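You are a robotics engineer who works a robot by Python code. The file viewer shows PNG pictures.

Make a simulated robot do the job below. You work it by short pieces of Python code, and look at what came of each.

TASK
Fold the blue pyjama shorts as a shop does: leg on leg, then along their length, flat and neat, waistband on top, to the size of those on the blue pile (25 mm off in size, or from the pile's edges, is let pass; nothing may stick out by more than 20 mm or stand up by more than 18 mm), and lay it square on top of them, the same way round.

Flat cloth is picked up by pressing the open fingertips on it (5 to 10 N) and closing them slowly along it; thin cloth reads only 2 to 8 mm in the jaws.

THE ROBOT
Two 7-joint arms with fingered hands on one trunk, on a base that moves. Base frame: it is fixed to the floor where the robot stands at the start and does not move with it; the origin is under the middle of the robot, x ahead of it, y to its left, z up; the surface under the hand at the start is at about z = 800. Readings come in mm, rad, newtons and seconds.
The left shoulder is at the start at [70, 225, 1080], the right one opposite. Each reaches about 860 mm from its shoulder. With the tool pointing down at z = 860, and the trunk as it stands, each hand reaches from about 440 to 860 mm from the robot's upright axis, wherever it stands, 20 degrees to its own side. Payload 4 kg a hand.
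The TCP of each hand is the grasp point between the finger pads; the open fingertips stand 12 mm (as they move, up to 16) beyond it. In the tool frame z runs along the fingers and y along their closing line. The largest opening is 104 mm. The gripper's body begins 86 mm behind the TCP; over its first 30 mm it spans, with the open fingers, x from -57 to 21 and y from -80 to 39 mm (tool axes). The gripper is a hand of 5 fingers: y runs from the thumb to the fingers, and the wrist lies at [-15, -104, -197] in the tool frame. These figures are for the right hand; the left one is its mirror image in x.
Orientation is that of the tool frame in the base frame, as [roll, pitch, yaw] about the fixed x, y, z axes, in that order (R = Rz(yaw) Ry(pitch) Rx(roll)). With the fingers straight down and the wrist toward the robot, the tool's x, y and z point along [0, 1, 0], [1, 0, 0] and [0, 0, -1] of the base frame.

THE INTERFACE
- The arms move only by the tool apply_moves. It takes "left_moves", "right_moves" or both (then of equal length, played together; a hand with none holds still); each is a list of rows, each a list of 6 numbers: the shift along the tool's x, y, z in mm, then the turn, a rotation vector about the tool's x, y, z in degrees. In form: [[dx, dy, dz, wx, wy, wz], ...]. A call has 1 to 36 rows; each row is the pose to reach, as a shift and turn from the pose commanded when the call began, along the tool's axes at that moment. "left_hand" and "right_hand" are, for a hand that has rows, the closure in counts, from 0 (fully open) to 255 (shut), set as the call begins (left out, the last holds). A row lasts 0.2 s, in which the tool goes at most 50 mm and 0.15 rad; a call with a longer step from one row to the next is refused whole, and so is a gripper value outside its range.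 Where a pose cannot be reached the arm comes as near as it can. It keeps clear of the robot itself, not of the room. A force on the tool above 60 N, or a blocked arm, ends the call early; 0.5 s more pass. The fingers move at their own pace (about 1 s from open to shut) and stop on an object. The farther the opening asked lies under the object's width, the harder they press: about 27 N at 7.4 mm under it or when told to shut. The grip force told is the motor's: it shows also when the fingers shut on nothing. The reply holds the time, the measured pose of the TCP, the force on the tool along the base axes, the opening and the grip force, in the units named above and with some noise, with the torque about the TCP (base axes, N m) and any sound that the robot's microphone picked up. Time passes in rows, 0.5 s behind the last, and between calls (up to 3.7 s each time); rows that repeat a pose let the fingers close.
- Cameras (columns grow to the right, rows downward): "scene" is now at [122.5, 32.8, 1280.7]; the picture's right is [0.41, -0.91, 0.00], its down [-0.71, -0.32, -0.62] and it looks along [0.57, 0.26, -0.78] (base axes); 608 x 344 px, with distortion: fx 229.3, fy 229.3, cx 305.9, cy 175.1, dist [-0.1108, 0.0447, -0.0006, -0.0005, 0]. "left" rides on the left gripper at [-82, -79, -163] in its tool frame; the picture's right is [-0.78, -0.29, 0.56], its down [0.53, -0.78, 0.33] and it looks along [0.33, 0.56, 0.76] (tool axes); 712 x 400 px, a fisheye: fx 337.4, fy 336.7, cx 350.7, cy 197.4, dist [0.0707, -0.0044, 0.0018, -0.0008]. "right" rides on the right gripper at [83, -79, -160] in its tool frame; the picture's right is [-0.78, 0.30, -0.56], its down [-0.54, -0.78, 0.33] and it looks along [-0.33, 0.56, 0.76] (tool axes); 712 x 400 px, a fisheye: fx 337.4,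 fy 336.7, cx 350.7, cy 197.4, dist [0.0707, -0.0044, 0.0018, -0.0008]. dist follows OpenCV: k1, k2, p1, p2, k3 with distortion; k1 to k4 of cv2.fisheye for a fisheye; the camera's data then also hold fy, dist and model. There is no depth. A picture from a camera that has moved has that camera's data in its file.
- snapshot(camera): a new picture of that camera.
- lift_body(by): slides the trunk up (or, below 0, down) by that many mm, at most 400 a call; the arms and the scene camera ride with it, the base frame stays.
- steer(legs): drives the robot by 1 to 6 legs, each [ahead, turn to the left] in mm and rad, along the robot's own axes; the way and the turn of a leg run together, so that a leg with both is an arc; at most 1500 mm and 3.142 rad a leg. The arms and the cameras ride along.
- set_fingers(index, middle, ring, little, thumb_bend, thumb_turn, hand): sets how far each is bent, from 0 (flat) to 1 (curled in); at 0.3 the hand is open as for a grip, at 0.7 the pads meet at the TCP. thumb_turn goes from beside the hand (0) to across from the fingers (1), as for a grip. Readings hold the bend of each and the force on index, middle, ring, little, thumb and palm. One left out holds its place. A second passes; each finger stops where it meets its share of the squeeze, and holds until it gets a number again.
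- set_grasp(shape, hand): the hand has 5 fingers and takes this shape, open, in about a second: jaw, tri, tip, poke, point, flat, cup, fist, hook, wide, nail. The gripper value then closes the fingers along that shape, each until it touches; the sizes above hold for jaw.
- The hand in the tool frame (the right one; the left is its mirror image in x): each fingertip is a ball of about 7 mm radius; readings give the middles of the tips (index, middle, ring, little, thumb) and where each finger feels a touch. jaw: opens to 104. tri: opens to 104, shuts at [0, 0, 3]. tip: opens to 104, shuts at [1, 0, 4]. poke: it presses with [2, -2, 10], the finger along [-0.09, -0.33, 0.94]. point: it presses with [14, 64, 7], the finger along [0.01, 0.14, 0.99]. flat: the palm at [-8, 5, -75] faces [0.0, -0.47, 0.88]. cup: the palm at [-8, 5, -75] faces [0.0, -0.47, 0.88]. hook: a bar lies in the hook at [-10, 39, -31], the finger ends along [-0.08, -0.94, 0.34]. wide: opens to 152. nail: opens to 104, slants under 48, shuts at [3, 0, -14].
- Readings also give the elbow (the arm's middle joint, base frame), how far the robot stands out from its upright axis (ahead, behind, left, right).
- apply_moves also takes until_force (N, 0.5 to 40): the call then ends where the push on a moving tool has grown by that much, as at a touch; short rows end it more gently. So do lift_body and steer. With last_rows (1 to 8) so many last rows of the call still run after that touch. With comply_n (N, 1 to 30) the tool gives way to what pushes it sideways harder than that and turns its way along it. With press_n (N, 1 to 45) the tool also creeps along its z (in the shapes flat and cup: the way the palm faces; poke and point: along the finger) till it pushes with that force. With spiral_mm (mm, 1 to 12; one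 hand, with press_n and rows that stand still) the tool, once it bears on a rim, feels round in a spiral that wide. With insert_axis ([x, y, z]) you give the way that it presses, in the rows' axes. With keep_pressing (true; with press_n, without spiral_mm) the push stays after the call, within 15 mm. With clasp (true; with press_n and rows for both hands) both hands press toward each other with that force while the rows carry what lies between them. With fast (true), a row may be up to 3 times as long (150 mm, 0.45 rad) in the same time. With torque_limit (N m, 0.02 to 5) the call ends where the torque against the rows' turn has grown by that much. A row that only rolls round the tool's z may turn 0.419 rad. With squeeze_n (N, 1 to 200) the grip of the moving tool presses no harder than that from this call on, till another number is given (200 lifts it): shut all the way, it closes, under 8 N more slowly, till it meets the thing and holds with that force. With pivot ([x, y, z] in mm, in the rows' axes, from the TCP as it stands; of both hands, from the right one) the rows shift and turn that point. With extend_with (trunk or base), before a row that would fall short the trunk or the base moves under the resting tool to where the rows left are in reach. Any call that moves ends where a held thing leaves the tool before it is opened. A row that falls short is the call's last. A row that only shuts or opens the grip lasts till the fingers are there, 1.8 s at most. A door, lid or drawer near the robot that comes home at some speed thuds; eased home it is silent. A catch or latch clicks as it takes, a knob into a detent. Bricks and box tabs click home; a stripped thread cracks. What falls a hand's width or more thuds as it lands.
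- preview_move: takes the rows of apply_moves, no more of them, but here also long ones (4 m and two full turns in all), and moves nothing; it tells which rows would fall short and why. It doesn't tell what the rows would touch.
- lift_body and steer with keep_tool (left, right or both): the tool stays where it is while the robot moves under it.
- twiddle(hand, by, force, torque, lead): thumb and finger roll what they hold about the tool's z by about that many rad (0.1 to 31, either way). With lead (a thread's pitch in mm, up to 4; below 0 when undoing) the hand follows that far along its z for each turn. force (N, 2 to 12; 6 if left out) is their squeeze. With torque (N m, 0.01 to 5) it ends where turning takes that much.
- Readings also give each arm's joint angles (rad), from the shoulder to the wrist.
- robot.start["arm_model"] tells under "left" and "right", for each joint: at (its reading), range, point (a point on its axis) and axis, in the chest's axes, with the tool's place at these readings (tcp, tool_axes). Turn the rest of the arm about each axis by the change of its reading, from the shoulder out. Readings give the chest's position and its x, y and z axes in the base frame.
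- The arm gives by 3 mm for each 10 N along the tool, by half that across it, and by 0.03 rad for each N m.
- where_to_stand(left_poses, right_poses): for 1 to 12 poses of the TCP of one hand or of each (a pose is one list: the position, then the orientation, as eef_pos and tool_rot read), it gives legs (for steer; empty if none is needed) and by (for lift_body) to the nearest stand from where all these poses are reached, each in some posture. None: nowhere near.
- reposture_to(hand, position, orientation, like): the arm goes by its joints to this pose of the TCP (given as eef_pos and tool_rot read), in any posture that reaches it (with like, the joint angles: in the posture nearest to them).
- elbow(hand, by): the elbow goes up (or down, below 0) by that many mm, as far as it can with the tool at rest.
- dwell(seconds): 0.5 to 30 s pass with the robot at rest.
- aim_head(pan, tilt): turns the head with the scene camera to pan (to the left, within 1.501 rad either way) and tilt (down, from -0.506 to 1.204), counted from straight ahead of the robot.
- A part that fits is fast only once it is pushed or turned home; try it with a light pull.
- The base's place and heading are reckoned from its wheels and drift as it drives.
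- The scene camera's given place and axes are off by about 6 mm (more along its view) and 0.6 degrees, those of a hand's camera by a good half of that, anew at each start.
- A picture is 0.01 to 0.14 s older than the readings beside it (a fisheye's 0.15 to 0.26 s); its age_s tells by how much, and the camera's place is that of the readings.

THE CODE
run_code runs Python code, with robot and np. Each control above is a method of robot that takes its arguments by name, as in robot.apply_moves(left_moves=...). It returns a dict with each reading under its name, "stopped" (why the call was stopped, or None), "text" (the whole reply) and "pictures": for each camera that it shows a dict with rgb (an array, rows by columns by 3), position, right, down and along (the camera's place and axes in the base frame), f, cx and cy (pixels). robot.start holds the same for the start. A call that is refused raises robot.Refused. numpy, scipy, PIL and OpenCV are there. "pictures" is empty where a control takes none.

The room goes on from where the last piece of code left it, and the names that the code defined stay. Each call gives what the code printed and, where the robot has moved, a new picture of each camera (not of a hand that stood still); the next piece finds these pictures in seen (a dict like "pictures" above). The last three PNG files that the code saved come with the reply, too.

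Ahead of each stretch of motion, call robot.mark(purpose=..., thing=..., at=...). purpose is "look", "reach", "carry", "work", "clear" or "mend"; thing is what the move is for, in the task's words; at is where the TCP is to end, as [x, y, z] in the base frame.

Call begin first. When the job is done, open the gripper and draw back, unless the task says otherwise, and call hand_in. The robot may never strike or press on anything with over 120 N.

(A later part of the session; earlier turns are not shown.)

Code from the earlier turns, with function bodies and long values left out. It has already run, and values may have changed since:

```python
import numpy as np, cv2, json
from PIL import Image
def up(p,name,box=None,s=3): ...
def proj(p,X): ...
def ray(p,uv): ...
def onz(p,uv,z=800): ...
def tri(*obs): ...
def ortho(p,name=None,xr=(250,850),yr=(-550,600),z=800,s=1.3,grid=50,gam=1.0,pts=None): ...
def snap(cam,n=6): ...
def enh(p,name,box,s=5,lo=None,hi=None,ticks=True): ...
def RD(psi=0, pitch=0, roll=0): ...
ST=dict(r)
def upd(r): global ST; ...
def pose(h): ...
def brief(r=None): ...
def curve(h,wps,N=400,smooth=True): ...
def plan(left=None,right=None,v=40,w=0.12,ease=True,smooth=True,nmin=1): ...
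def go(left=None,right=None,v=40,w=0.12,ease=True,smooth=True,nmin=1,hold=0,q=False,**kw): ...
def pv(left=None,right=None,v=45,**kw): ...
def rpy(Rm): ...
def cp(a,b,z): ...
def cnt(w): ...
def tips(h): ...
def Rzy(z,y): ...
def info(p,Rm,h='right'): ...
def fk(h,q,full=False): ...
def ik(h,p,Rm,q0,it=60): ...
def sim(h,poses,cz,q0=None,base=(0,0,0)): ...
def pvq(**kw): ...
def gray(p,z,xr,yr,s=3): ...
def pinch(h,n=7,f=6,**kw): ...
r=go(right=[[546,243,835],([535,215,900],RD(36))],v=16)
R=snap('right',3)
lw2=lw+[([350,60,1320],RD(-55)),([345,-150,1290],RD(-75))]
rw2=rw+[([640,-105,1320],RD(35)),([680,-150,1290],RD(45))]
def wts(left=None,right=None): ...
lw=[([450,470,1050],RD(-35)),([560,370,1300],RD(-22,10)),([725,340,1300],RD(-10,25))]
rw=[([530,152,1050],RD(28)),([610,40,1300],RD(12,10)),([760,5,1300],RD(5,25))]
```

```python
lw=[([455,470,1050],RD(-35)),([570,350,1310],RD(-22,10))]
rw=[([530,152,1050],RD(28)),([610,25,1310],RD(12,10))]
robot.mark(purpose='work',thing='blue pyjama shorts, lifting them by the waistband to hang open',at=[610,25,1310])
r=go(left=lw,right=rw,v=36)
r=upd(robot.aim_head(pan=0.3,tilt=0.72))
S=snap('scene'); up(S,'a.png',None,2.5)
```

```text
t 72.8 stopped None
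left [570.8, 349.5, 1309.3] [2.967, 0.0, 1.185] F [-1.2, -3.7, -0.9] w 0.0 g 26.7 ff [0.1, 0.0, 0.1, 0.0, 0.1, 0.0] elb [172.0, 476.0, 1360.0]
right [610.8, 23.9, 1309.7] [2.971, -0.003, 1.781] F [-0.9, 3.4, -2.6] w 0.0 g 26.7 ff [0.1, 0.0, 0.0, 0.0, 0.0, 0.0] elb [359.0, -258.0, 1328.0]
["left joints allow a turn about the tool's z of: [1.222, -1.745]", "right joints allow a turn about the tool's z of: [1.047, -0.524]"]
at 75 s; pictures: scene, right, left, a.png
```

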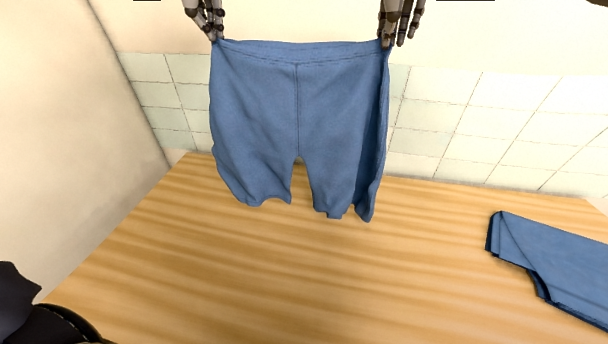

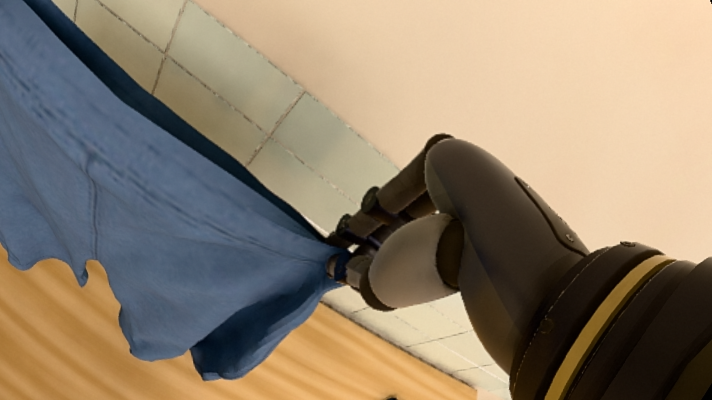

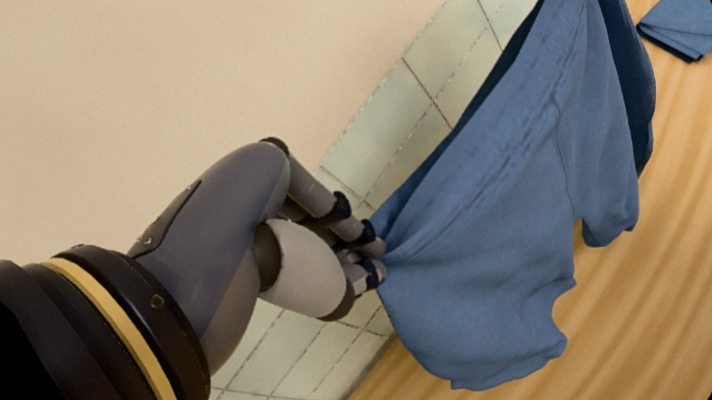

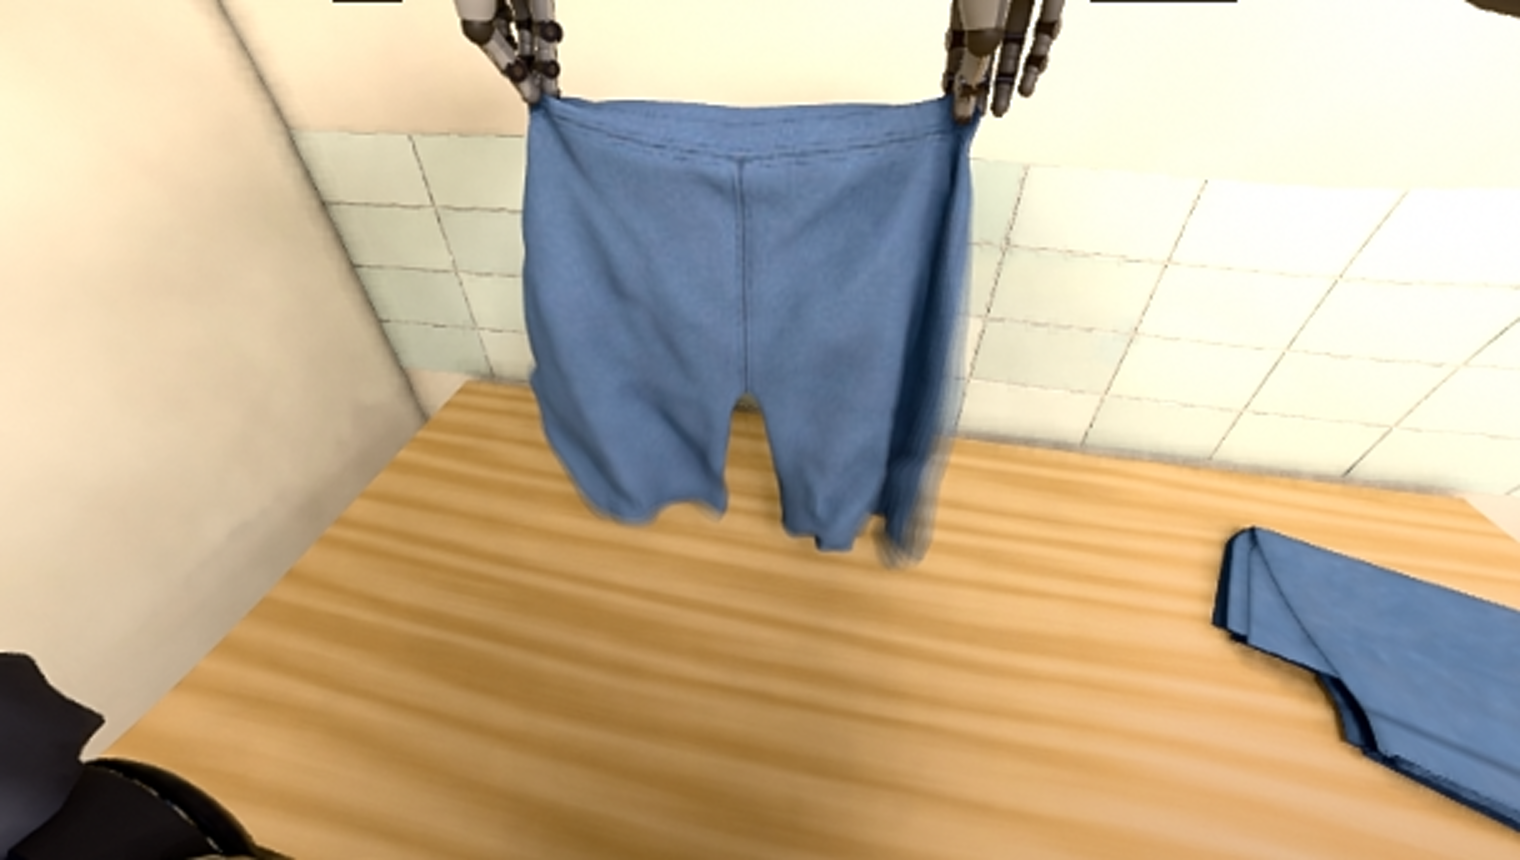

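```python
S=snap('scene',2);L=snap('left',2);R=snap('right',2)
Image.fromarray(np.vstack([np.hstack([L['rgb'],R['rgb']]),np.pad(cv2.resize(S['rgb'][20:240,180:420],None,fx=2,fy=2),((0,0),(0,1424-480),(0,0)))])).save('a.png')
def laypath(yl=-25,yr=40,xe=0):
    lw=[([735,275,1305],RD(-12,22)),([690,278,1235],RD(-14,20)),([500,290,1020],RD(-20,10)),([360,299,885],RD(yl,3)),([285+xe,304,830],RD(yl))]
    rw=[([712,-54,1305],RD(5,22)),([667,-51,1235],RD(8,20)),([477,-39,1020],RD(20,10)),([337,-30,885],RD(yr-5,3)),([262+xe,-25,830],RD(yr))]
    return lw,rw
for yl,yr in((-25,40),(-40,55),(-10,20)):
    lw,rw=laypath(yl,yr); pvq(left=lw,right=rw,v=36)
```

```text
30 ['left hand would fall short: row 30 (row 30: joint 4 at its end (1 is at the shoulder); short by 15.0 mm and 0.017 rad; the last pose is in reach with the trunk moved by 50.0 mm; with extend_with the robot looks for a place from which the rows are in reach)', 'right hand would fall short: row 27, 28, 29, 30 (row 27: joint 4 at its end (1 is at the shoulder); short by 26.0 mm and 0.035 rad; the last pose is in reach with the trunk moved by 50.0 mm; with extend_with the robot looks for a place from which the rows are in reach)']
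30 ['right hand would fall short: row 28, 29, 30 (row 28: joint 4 at its end (1 is at the shoulder); short by 10.0 mm and 0.017 rad; the last pose is in reach with the trunk moved by 50.0 mm; with extend_with the robot looks for a place from which the rows are in reach)']
30 ['left hand would fall short: row 26, 27, 28, 29, 30 (row 26: joint 4 at its end (1 is at the shoulder); short by 10.0 mm and 0.017 rad; the last pose is in reach with the trunk moved by 50.0 mm; with extend_with the robot looks for a place from which the rows are in reach)', 'right hand would fall short: row 28, 29, 30 (row 28: joint 4 at its end (1 is at the shoulder); short by 29.0 mm and 0.035 rad; the last pose is in reach with the trunk moved by 100.0 mm; with extend_with the robot looks for a place from which the rows are in reach)']
at 80 s; pictures: scene, a.png
```

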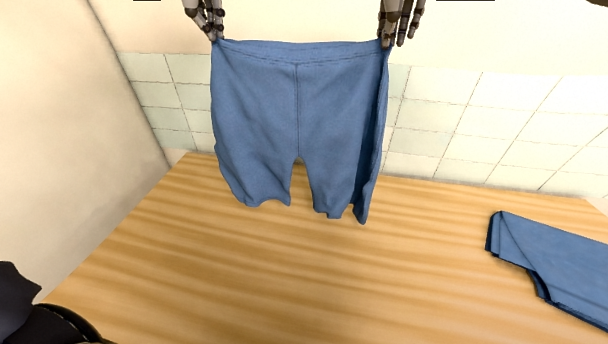

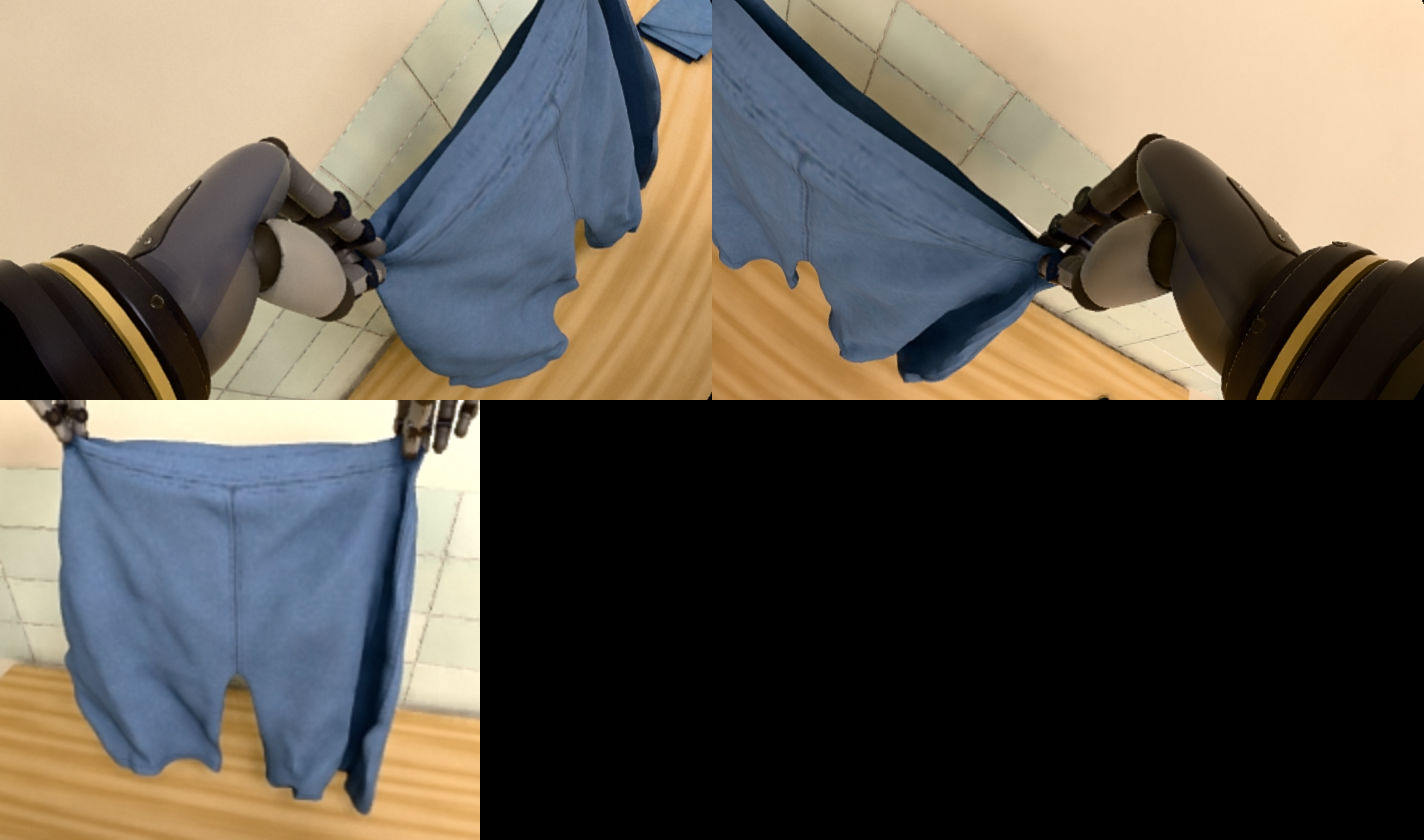

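```python
print(tri((S,(290,206)),(L,(577,286)),(R,(82,288))),tri((S,(363,223)),(R,(195,381)),(L,(646,188))),tri((S,(299,157)),(L,(581,219)),(R,(93,260))))
lw=[([750,277,1305],RD(-12,22)),([728,278,1258],RD(-14,21)),([500,290,1035],RD(-24,10)),([400,296,940],RD(-32,5))]
rw=[([742,-53,1305],RD(5,22)),([720,-52,1258],RD(8,21)),([490,-40,1035],RD(24,10)),([390,-34,940],RD(36,5))]
pvq(left=lw,right=rw,v=32)
robot.mark(purpose='work',thing='blue pyjama shorts, trailing them flat onto the table',at=[270,-26,825])
r=go(left=lw,right=rw,v=32)
r=upd(robot.aim_head(pan=0.25,tilt=1.1))
S=snap('scene'); up(S,'a.png',None,2.5)
```

```text
(array([568.7, 211.4, 847. ]), [1.6, 5.4, 6.6]) (array([570.6, -17.8, 839.9]), [4.2, 9.3, 8.9]) (array([ 572.2,  178.8, 1044.9]), [4.9, 6.7, 9.2])
27 ['every row is in reach']
t 89.5 stopped None
left [398.6, 295.2, 940.8] [3.053, 0.004, 1.017] F [-0.7, -3.5, -0.9] w 0.0 g 27.2 ff [0.0, 0.1, 0.1, 0.1, 0.0, 0.1] elb [50.0, 552.0, 1129.0]
right [388.7, -32.6, 940.5] [3.054, -0.005, 2.194] F [-0.5, 5.8, -1.4] w 0.0 g 26.9 ff [0.0, 0.0, 0.1, 0.1, 0.0, 0.1] elb [329.0, -426.0, 1128.0]
["left joints allow a turn about the tool's z of: [3.491, -0.524]", "right joints allow a turn about the tool's z of: [5.411, -0.698]"]
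at 91 s; pictures: scene, right, left, a.png
```

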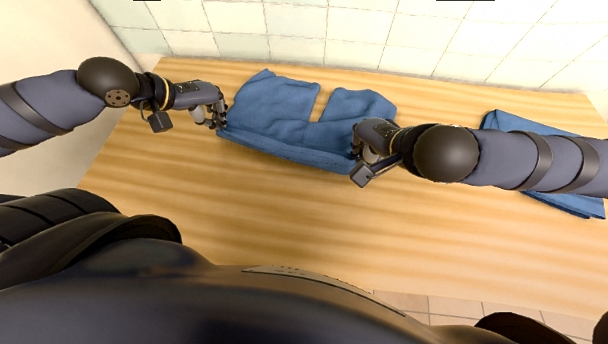

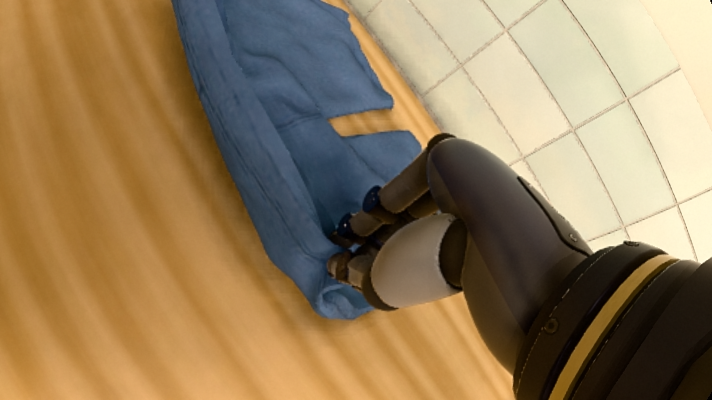

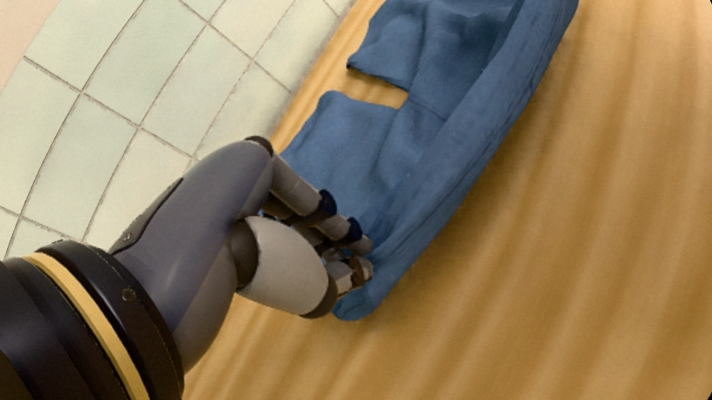

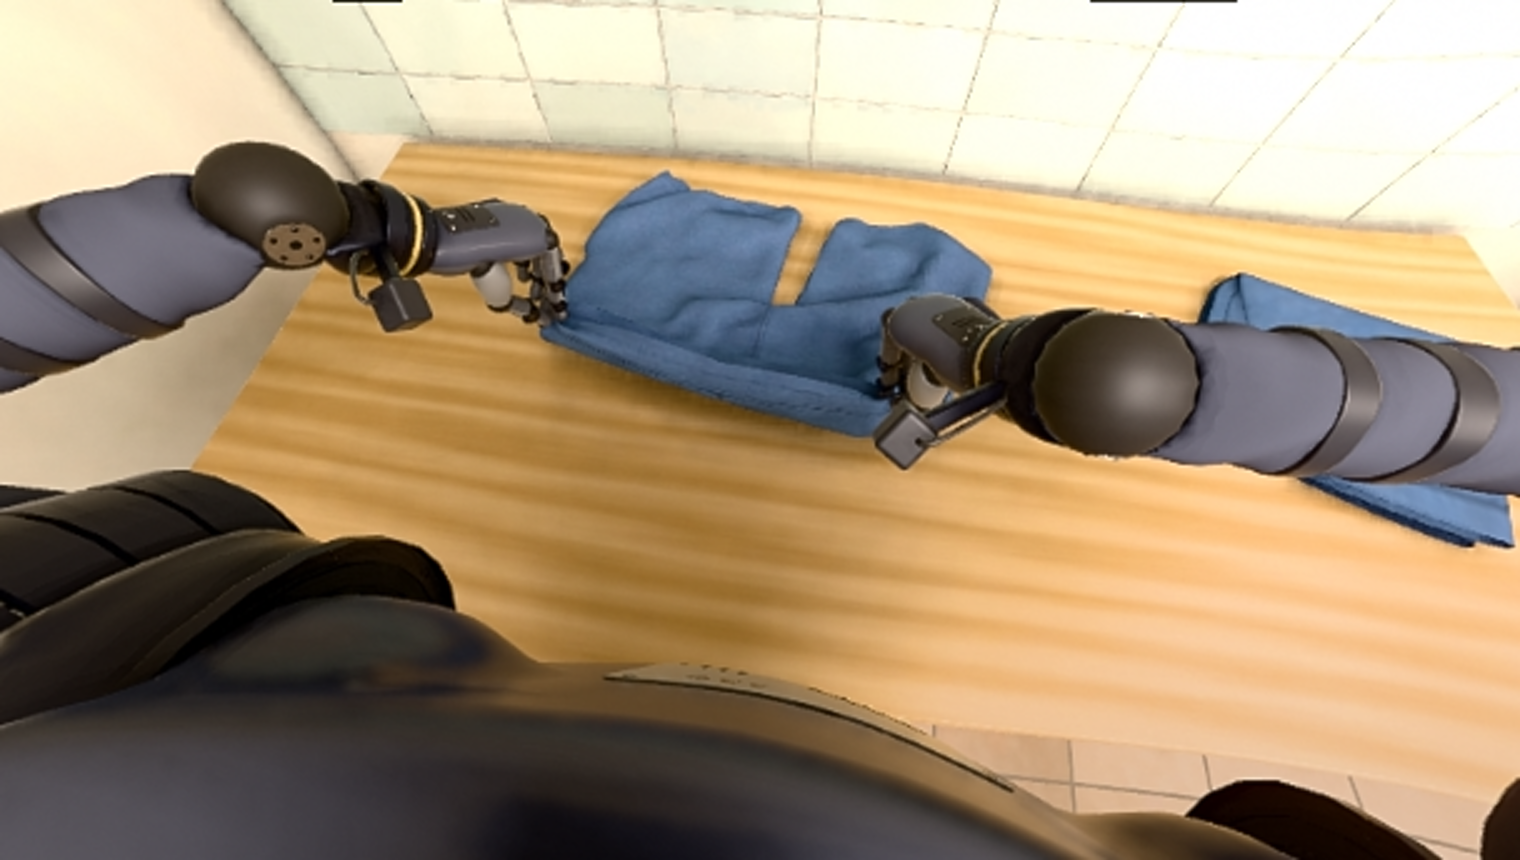

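```python
ortho(S,'a.png',xr=(250,880),yr=(-300,550),z=806,s=1.5)
```

```text
at 91 s; pictures: a.png
```

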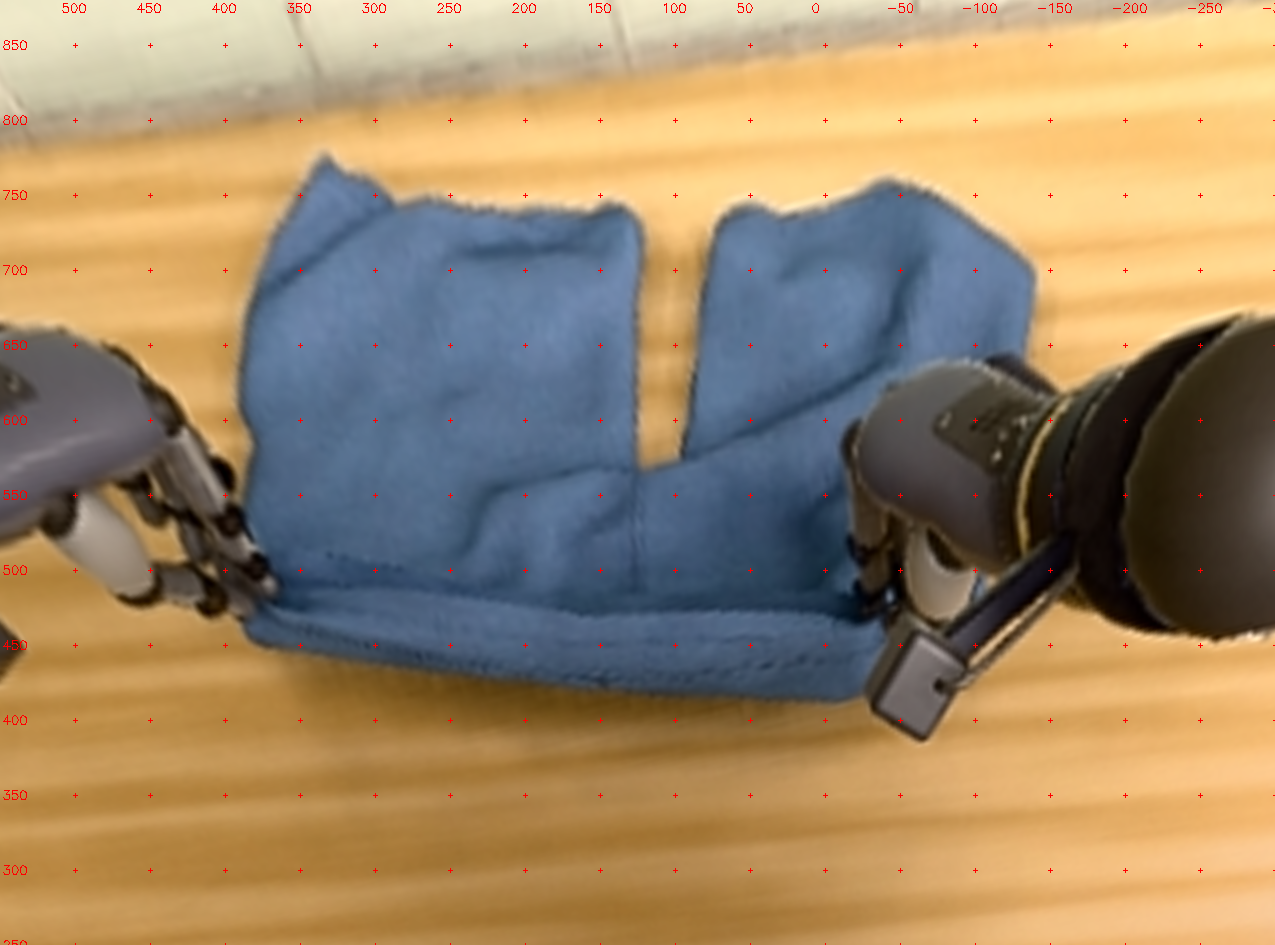

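```python
lw=[([300,298,890],RD(-36,0)),([255,300,850],RD(-40)),([245,300,826],RD(-40))]
rw=[([293,-30,890],RD(42,0)),([250,-28,850],RD(48)),([240,-28,826],RD(48))]
pvq(left=lw,right=rw,v=22)
r=go(left=lw,right=rw,v=22,extend_with='trunk')
print(r['chest position'])
S=snap('scene'); ortho(S,'a.png',xr=(150,850),yr=(-300,550),z=806,s=1.4)
```

```text
10 ['left hand would fall short: row 5, 6, 7, 8, 9 (row 5: joint 4 at its end (1 is at the shoulder); short by 10.0 mm and 0.017 rad; another posture of the arm reaches the last pose; with extend_with the robot looks for a place from which the rows are in reach)', 'right hand would fall short: row 3, 4, 5, 6, 7, 8, 9, 10 (row 3: joint 4 at its end (1 is at the shoulder); short by 17.0 mm and 0.017 rad; the last pose is in reach with the trunk moved by 50.0 mm; with extend_with the robot looks for a place from which the rows are in reach)']
t 94.6 stopped None
left [291.6, 297.8, 885.6] [3.142, -0.002, 0.934] F [-1.8, -5.0, -1.5] w 0.0 g 27.0 ff [0.0, 0.0, 0.0, 0.0, 0.0, 0.0] elb [-68.0, 494.9, 1088.0]
right [303.4, -29.6, 895.7] [3.133, 0.0, 2.292] F [0.3, 5.5, -2.3] w 0.0 g 26.9 ff [0.1, 0.0, 0.0, 0.1, 0.1, 0.1] elb [322.0, -408.0, 1110.0]
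['right hand out of reach, approached as far as the arm can: row 6 (row 6: joint 4 at its end (1 is at the shoulder); short by 22.0 mm and 0.035 rad)', "left joints allow a turn about the tool's z of: [3.665, 0.0]", "right joints allow a turn about the tool's z of: [0.0, -1.047]", 'moved under the tool (ahead, left, up): [0.0, 0.0, 50.0]']
[-0.5, -0.1, 1219.8]
at 95 s; pictures: scene, right, left, a.png
```

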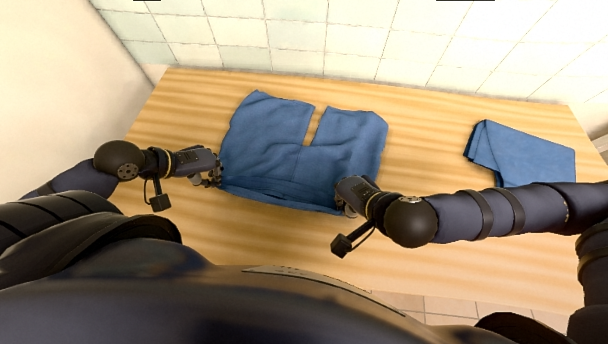

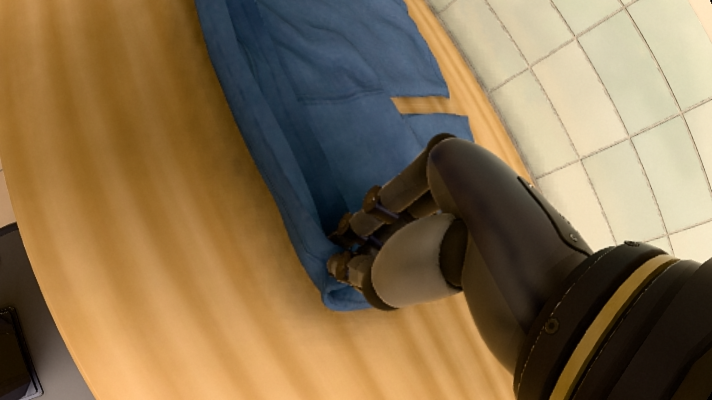

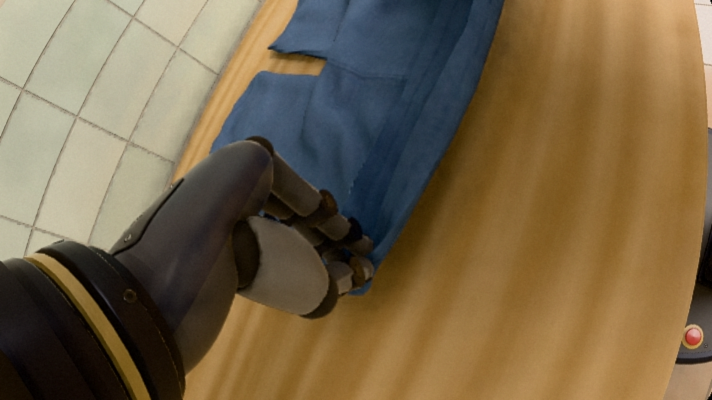

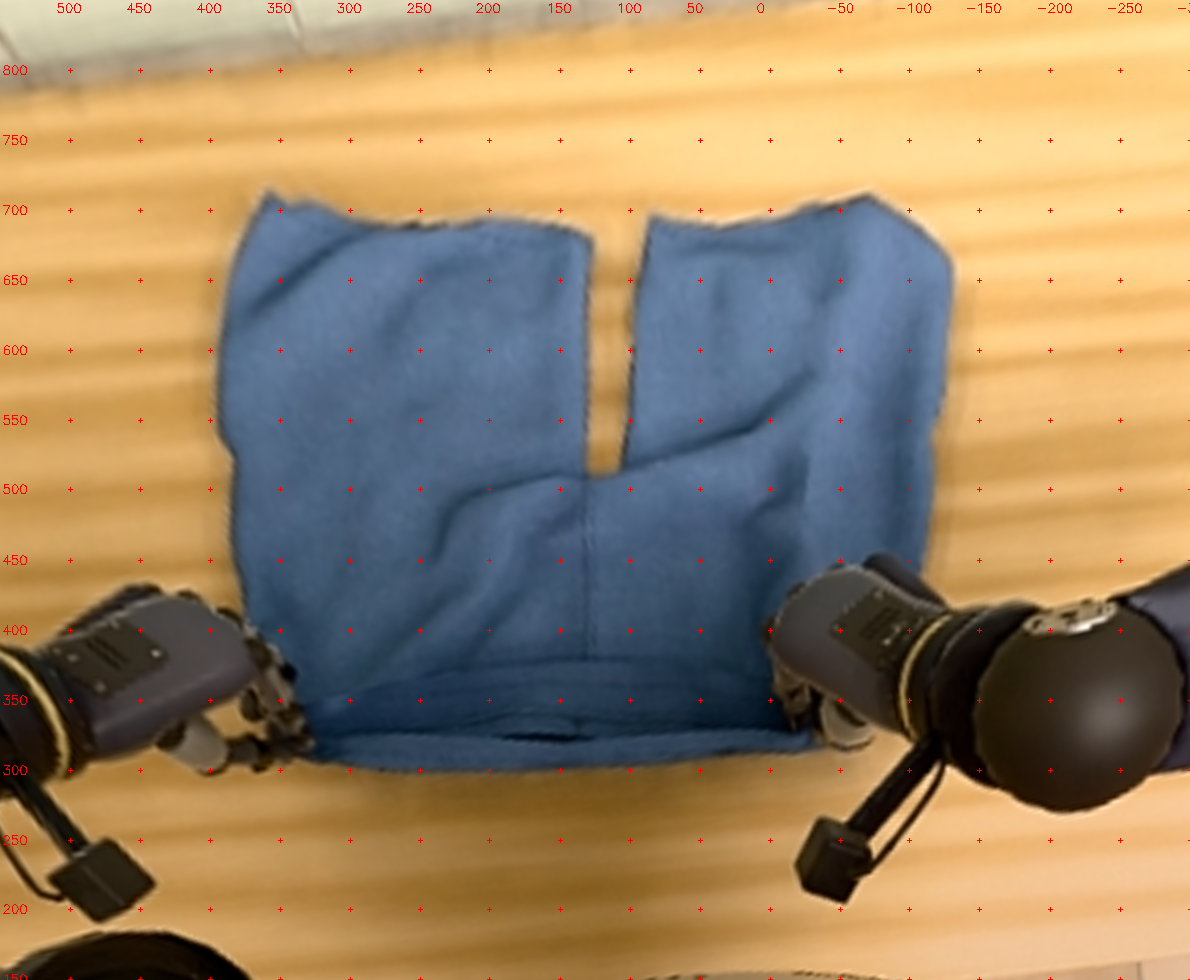

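```python
print(ST['left_joint angles'],ST['right_joint angles'])
for xl,xr_,yl,yr in((262,268,-40,48),(262,268,-45,55),(275,280,-40,48)):
    lw=[([xl+10,298,848],RD(yl)),([xl,298,822],RD(yl))]
    rw=[([xr_+14,-30,850],RD(yr)),([xr_,-30,822],RD(yr))]
    pvq(left=lw,right=rw,v=18)
```

```text
[-0.902, 0.927, 0.515, 2.471, 1.087, -0.955, -0.218] [1.178, 0.646, -1.827, 2.512, -2.773, 1.325, -1.862]
6 ['right hand would fall short: row 4, 5, 6 (row 4: joint 5 at its end (1 is at the shoulder); short by 15.0 mm and 0.017 rad; another posture of the arm reaches the last pose; with extend_with the robot looks for a place from which the rows are in reach)']
6 ['every row is in reach']
6 ['right hand would fall short: row 4, 5, 6 (row 4: joint 5 at its end (1 is at the shoulder); short by 4.0 mm and 0.0 rad; another posture of the arm reaches the last pose; with extend_with the robot looks for a place from which the rows are in reach)']
at 95 s; pictures: scene
```

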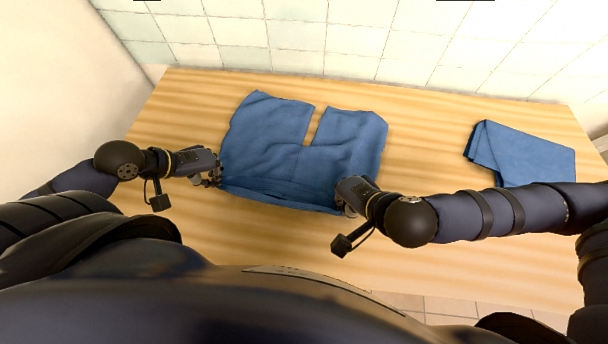

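```python
lw=[([272,298,848],RD(-45)),([262,298,822],RD(-45))]
rw=[([282,-30,850],RD(55)),([268,-30,822],RD(55))]
r=go(left=lw,right=rw,v=18)
S=snap('scene');L=snap('left');R=snap('right')
def enho(p,name,xr,yr,z=806,s=1.6,grid=50,lo=None,hi=None,pts=None):
    q=dict(p); im=p['rgb'].astype(float); m=im[...,2]>im[...,0]+15; g=im[...,1]*.5+im[...,2]*.5
    lo=np.percentile(g[m],3)*0.6 if lo is None else lo; hi=np.percentile(g[m],99)*1.15 if hi is None else hi
    im=im+0.7*(im-cv2.GaussianBlur(im,(0,0),1.5))
    q['rgb']=(np.clip((im-lo)/(hi-lo),0,1)*255).astype(np.uint8)
    return ortho(q,name,xr,yr,z,s,grid,pts=pts)
_=enho(S,'a.png',(180,760),(-230,470),s=1.8)
```

```text
t 96.8 stopped None
left [262.1, 297.8, 822.0] [-3.142, 0.0, 0.78] F [-1.8, -5.9, 0.0] w 0.0 g 26.9 ff [0.0, 0.1, 0.1, 0.0, 0.0, 0.1] elb [-91.0, 476.0, 1078.0]
right [269.5, -29.1, 825.2] [-3.14, -0.007, 2.534] F [-0.9, 5.8, -1.0] w 0.0 g 26.9 ff [0.0, 0.0, 0.1, 0.0, 0.1, 0.1] elb [106.0, -400.0, 942.0]
["left joints allow a turn about the tool's z of: [4.189, -0.698]", "right joints allow a turn about the tool's z of: [0.0, -0.873]"]
at 97 s; pictures: scene, right, left, a.png
```

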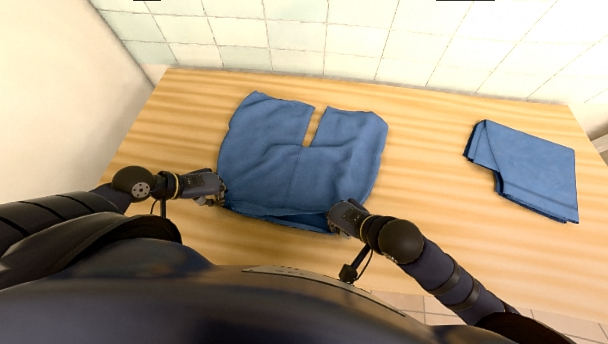

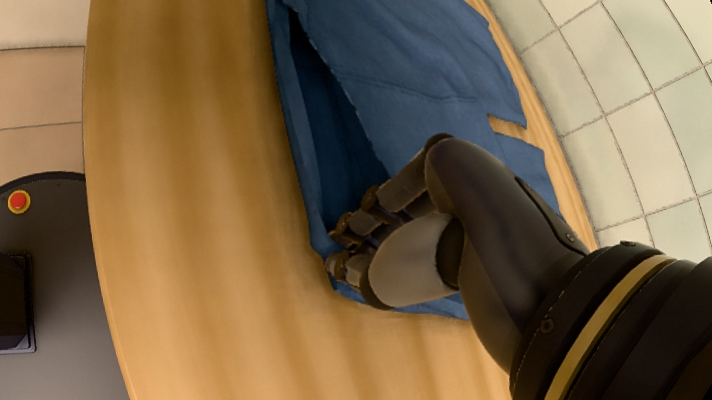

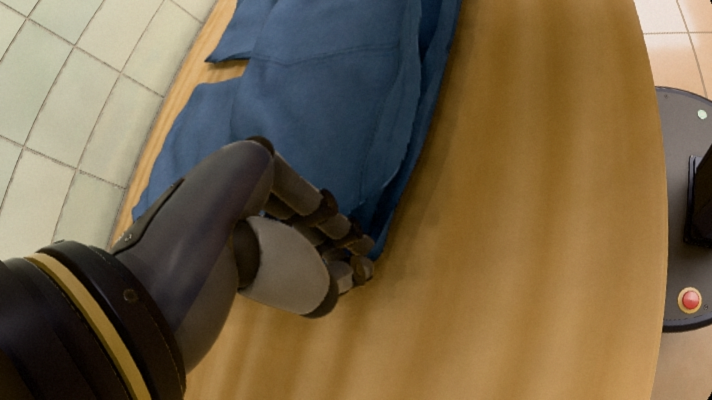

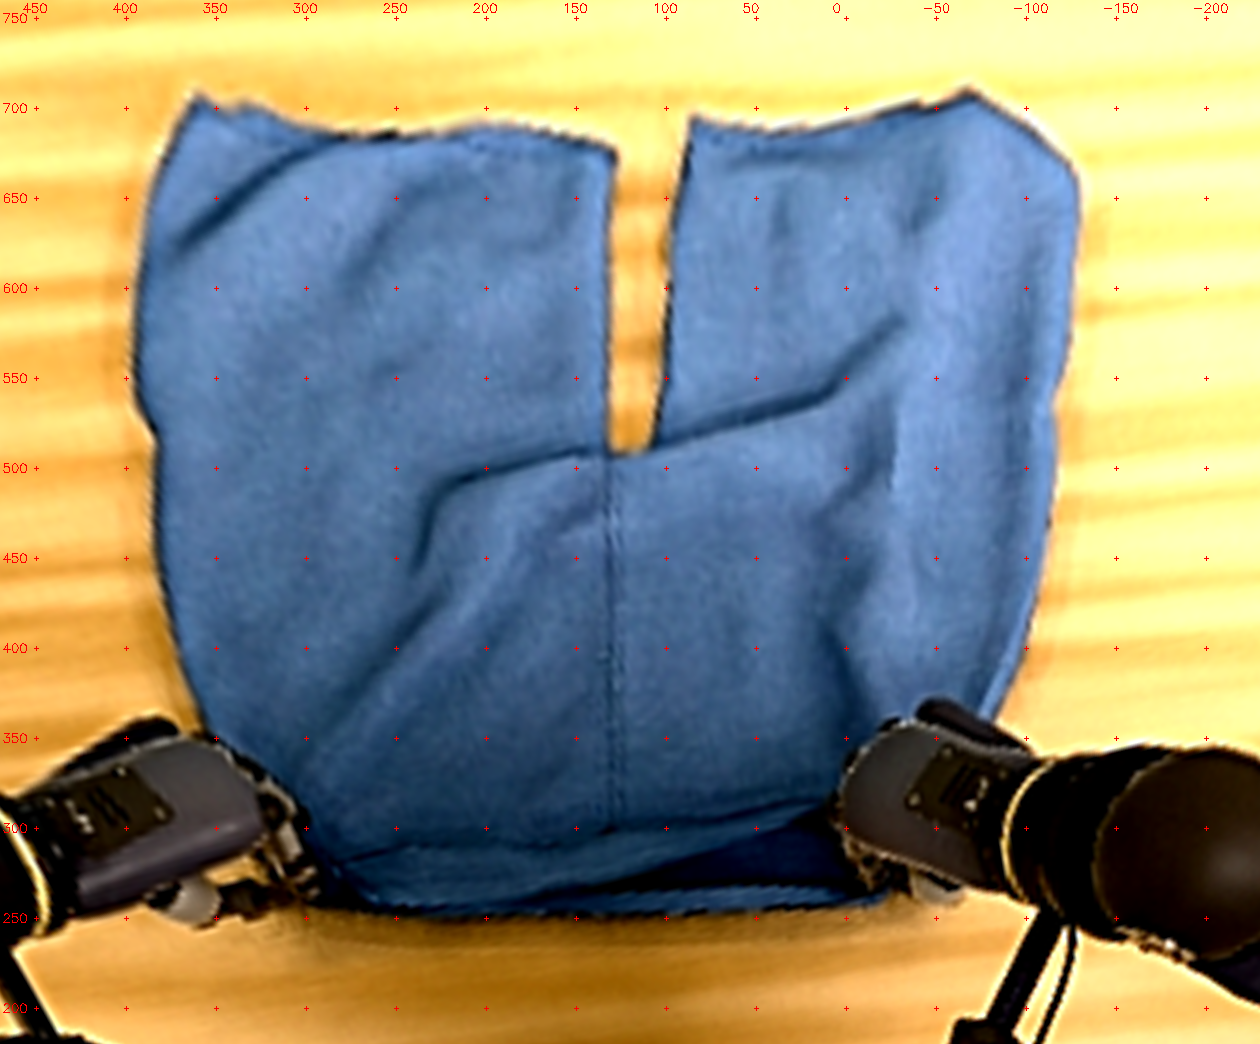

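```python
lw=[([262,302,824],RD(-45)),([264,306,828],RD(-45)),([285,325,900],RD(-40)),([450,400,960],RD(-25)),([655,400,910],RD(-15,8))]
rw=[([270,-33,827],RD(55)),([272,-37,831],RD(55)),([305,-60,900],RD(48)),([460,-140,960],RD(30)),([660,-140,910],RD(15,8))]
pvq(left=lw,right=rw,v=36)
robot.mark(purpose='clear',thing='waistband of the blue pyjama shorts',at=[305,-60,900])
r=go(left=lw[:2],right=rw[:2],v=3,ease=False,left_hand=cnt(36),right_hand=cnt(36),q=True)
r=go(left=lw[2:3],right=rw[2:3],v=22)
S=snap('scene');_=enho(S,'a.png',(180,760),(-230,470),s=1.8)
```

```text
15 ['right hand would fall short: row 3, 4 (row 3: joint 4 at its end (1 is at the shoulder); short by 23.0 mm and 0.035 rad; another posture of the arm reaches the last pose; with extend_with the robot looks for a place from which the rows are in reach)']
t 100.5 stopped None
left [282.6, 323.4, 891.2] [3.138, 0.002, 0.866] F [-1.8, 0.4, -3.1] w 35.6 g 0.0 ff [0.0, 0.0, 0.0, 0.0, 0.0, 0.0] elb [-90.0, 467.0, 1062.0]
right [298.0, -54.0, 881.2] [-3.136, 0.002, 2.438] F [-0.8, 2.0, -1.9] w 37.3 g 0.0 ff [0.0, 0.0, 0.1, 0.0, 0.1, 0.0] elb [165.0, -425.0, 973.0]
['right hand out of reach, approached as far as the arm can: row 4 (row 4: joint 4 at its end (1 is at the shoulder); short by 11.0 mm and 0.017 rad)', "left joints allow a turn about the tool's z of: [3.665, -0.175]", "right joints allow a turn about the tool's z of: [0.0, -0.349]"]
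at 100 s; pictures: scene, right, left, a.png
```

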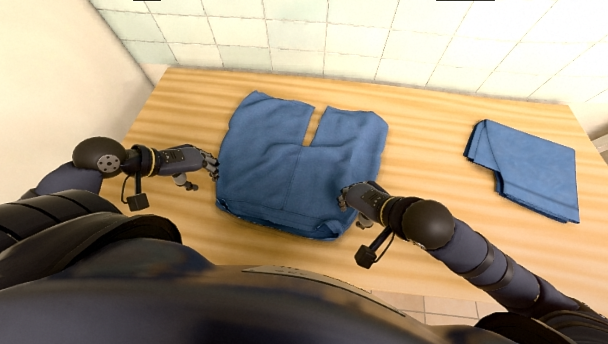

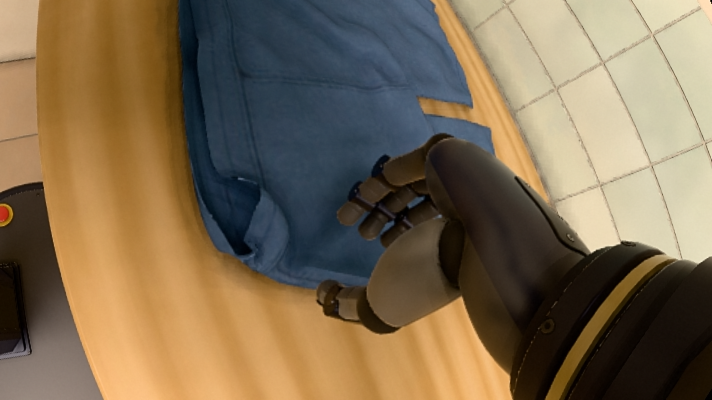

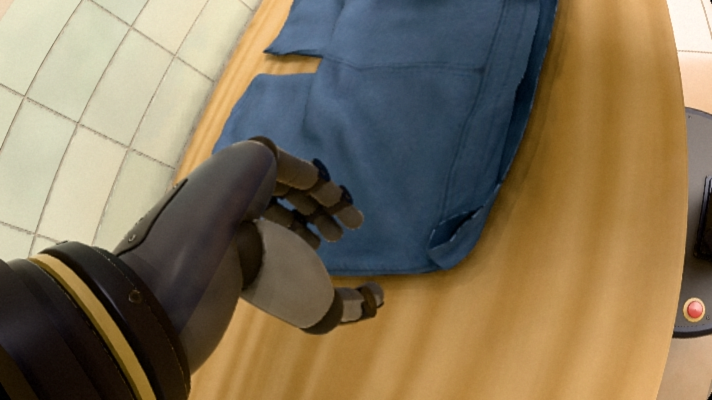

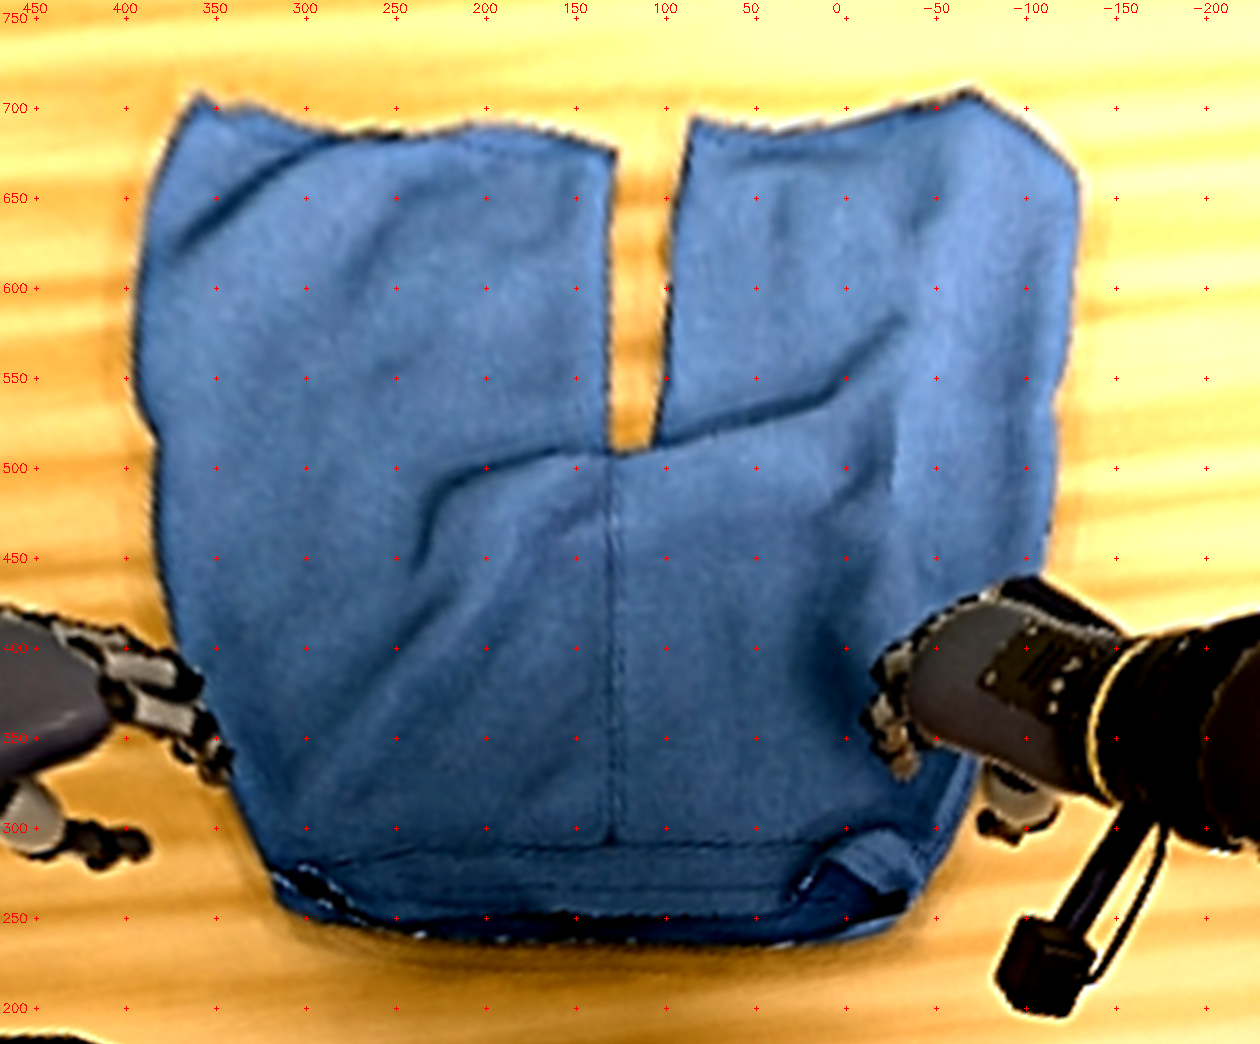

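```python
L=snap('left',8);R=snap('right',8)
enh(L,'a.png',(390,110,560,300),5.5,lo=5,hi=120)
enh(R,'b.png',(170,110,340,310),5.2,lo=5,hi=120)
a=enho(L,None,(210,370),(180,380),z=812,s=3.6,grid=20,lo=5,hi=120);b=enho(R,None,(210,370),(-100,100),z=812,s=3.6,grid=20,lo=5,hi=120)
Image.fromarray(np.hstack([a,b])).save('c.png')
```

```text
at 100 s; pictures: a.png, b.png, c.png
```

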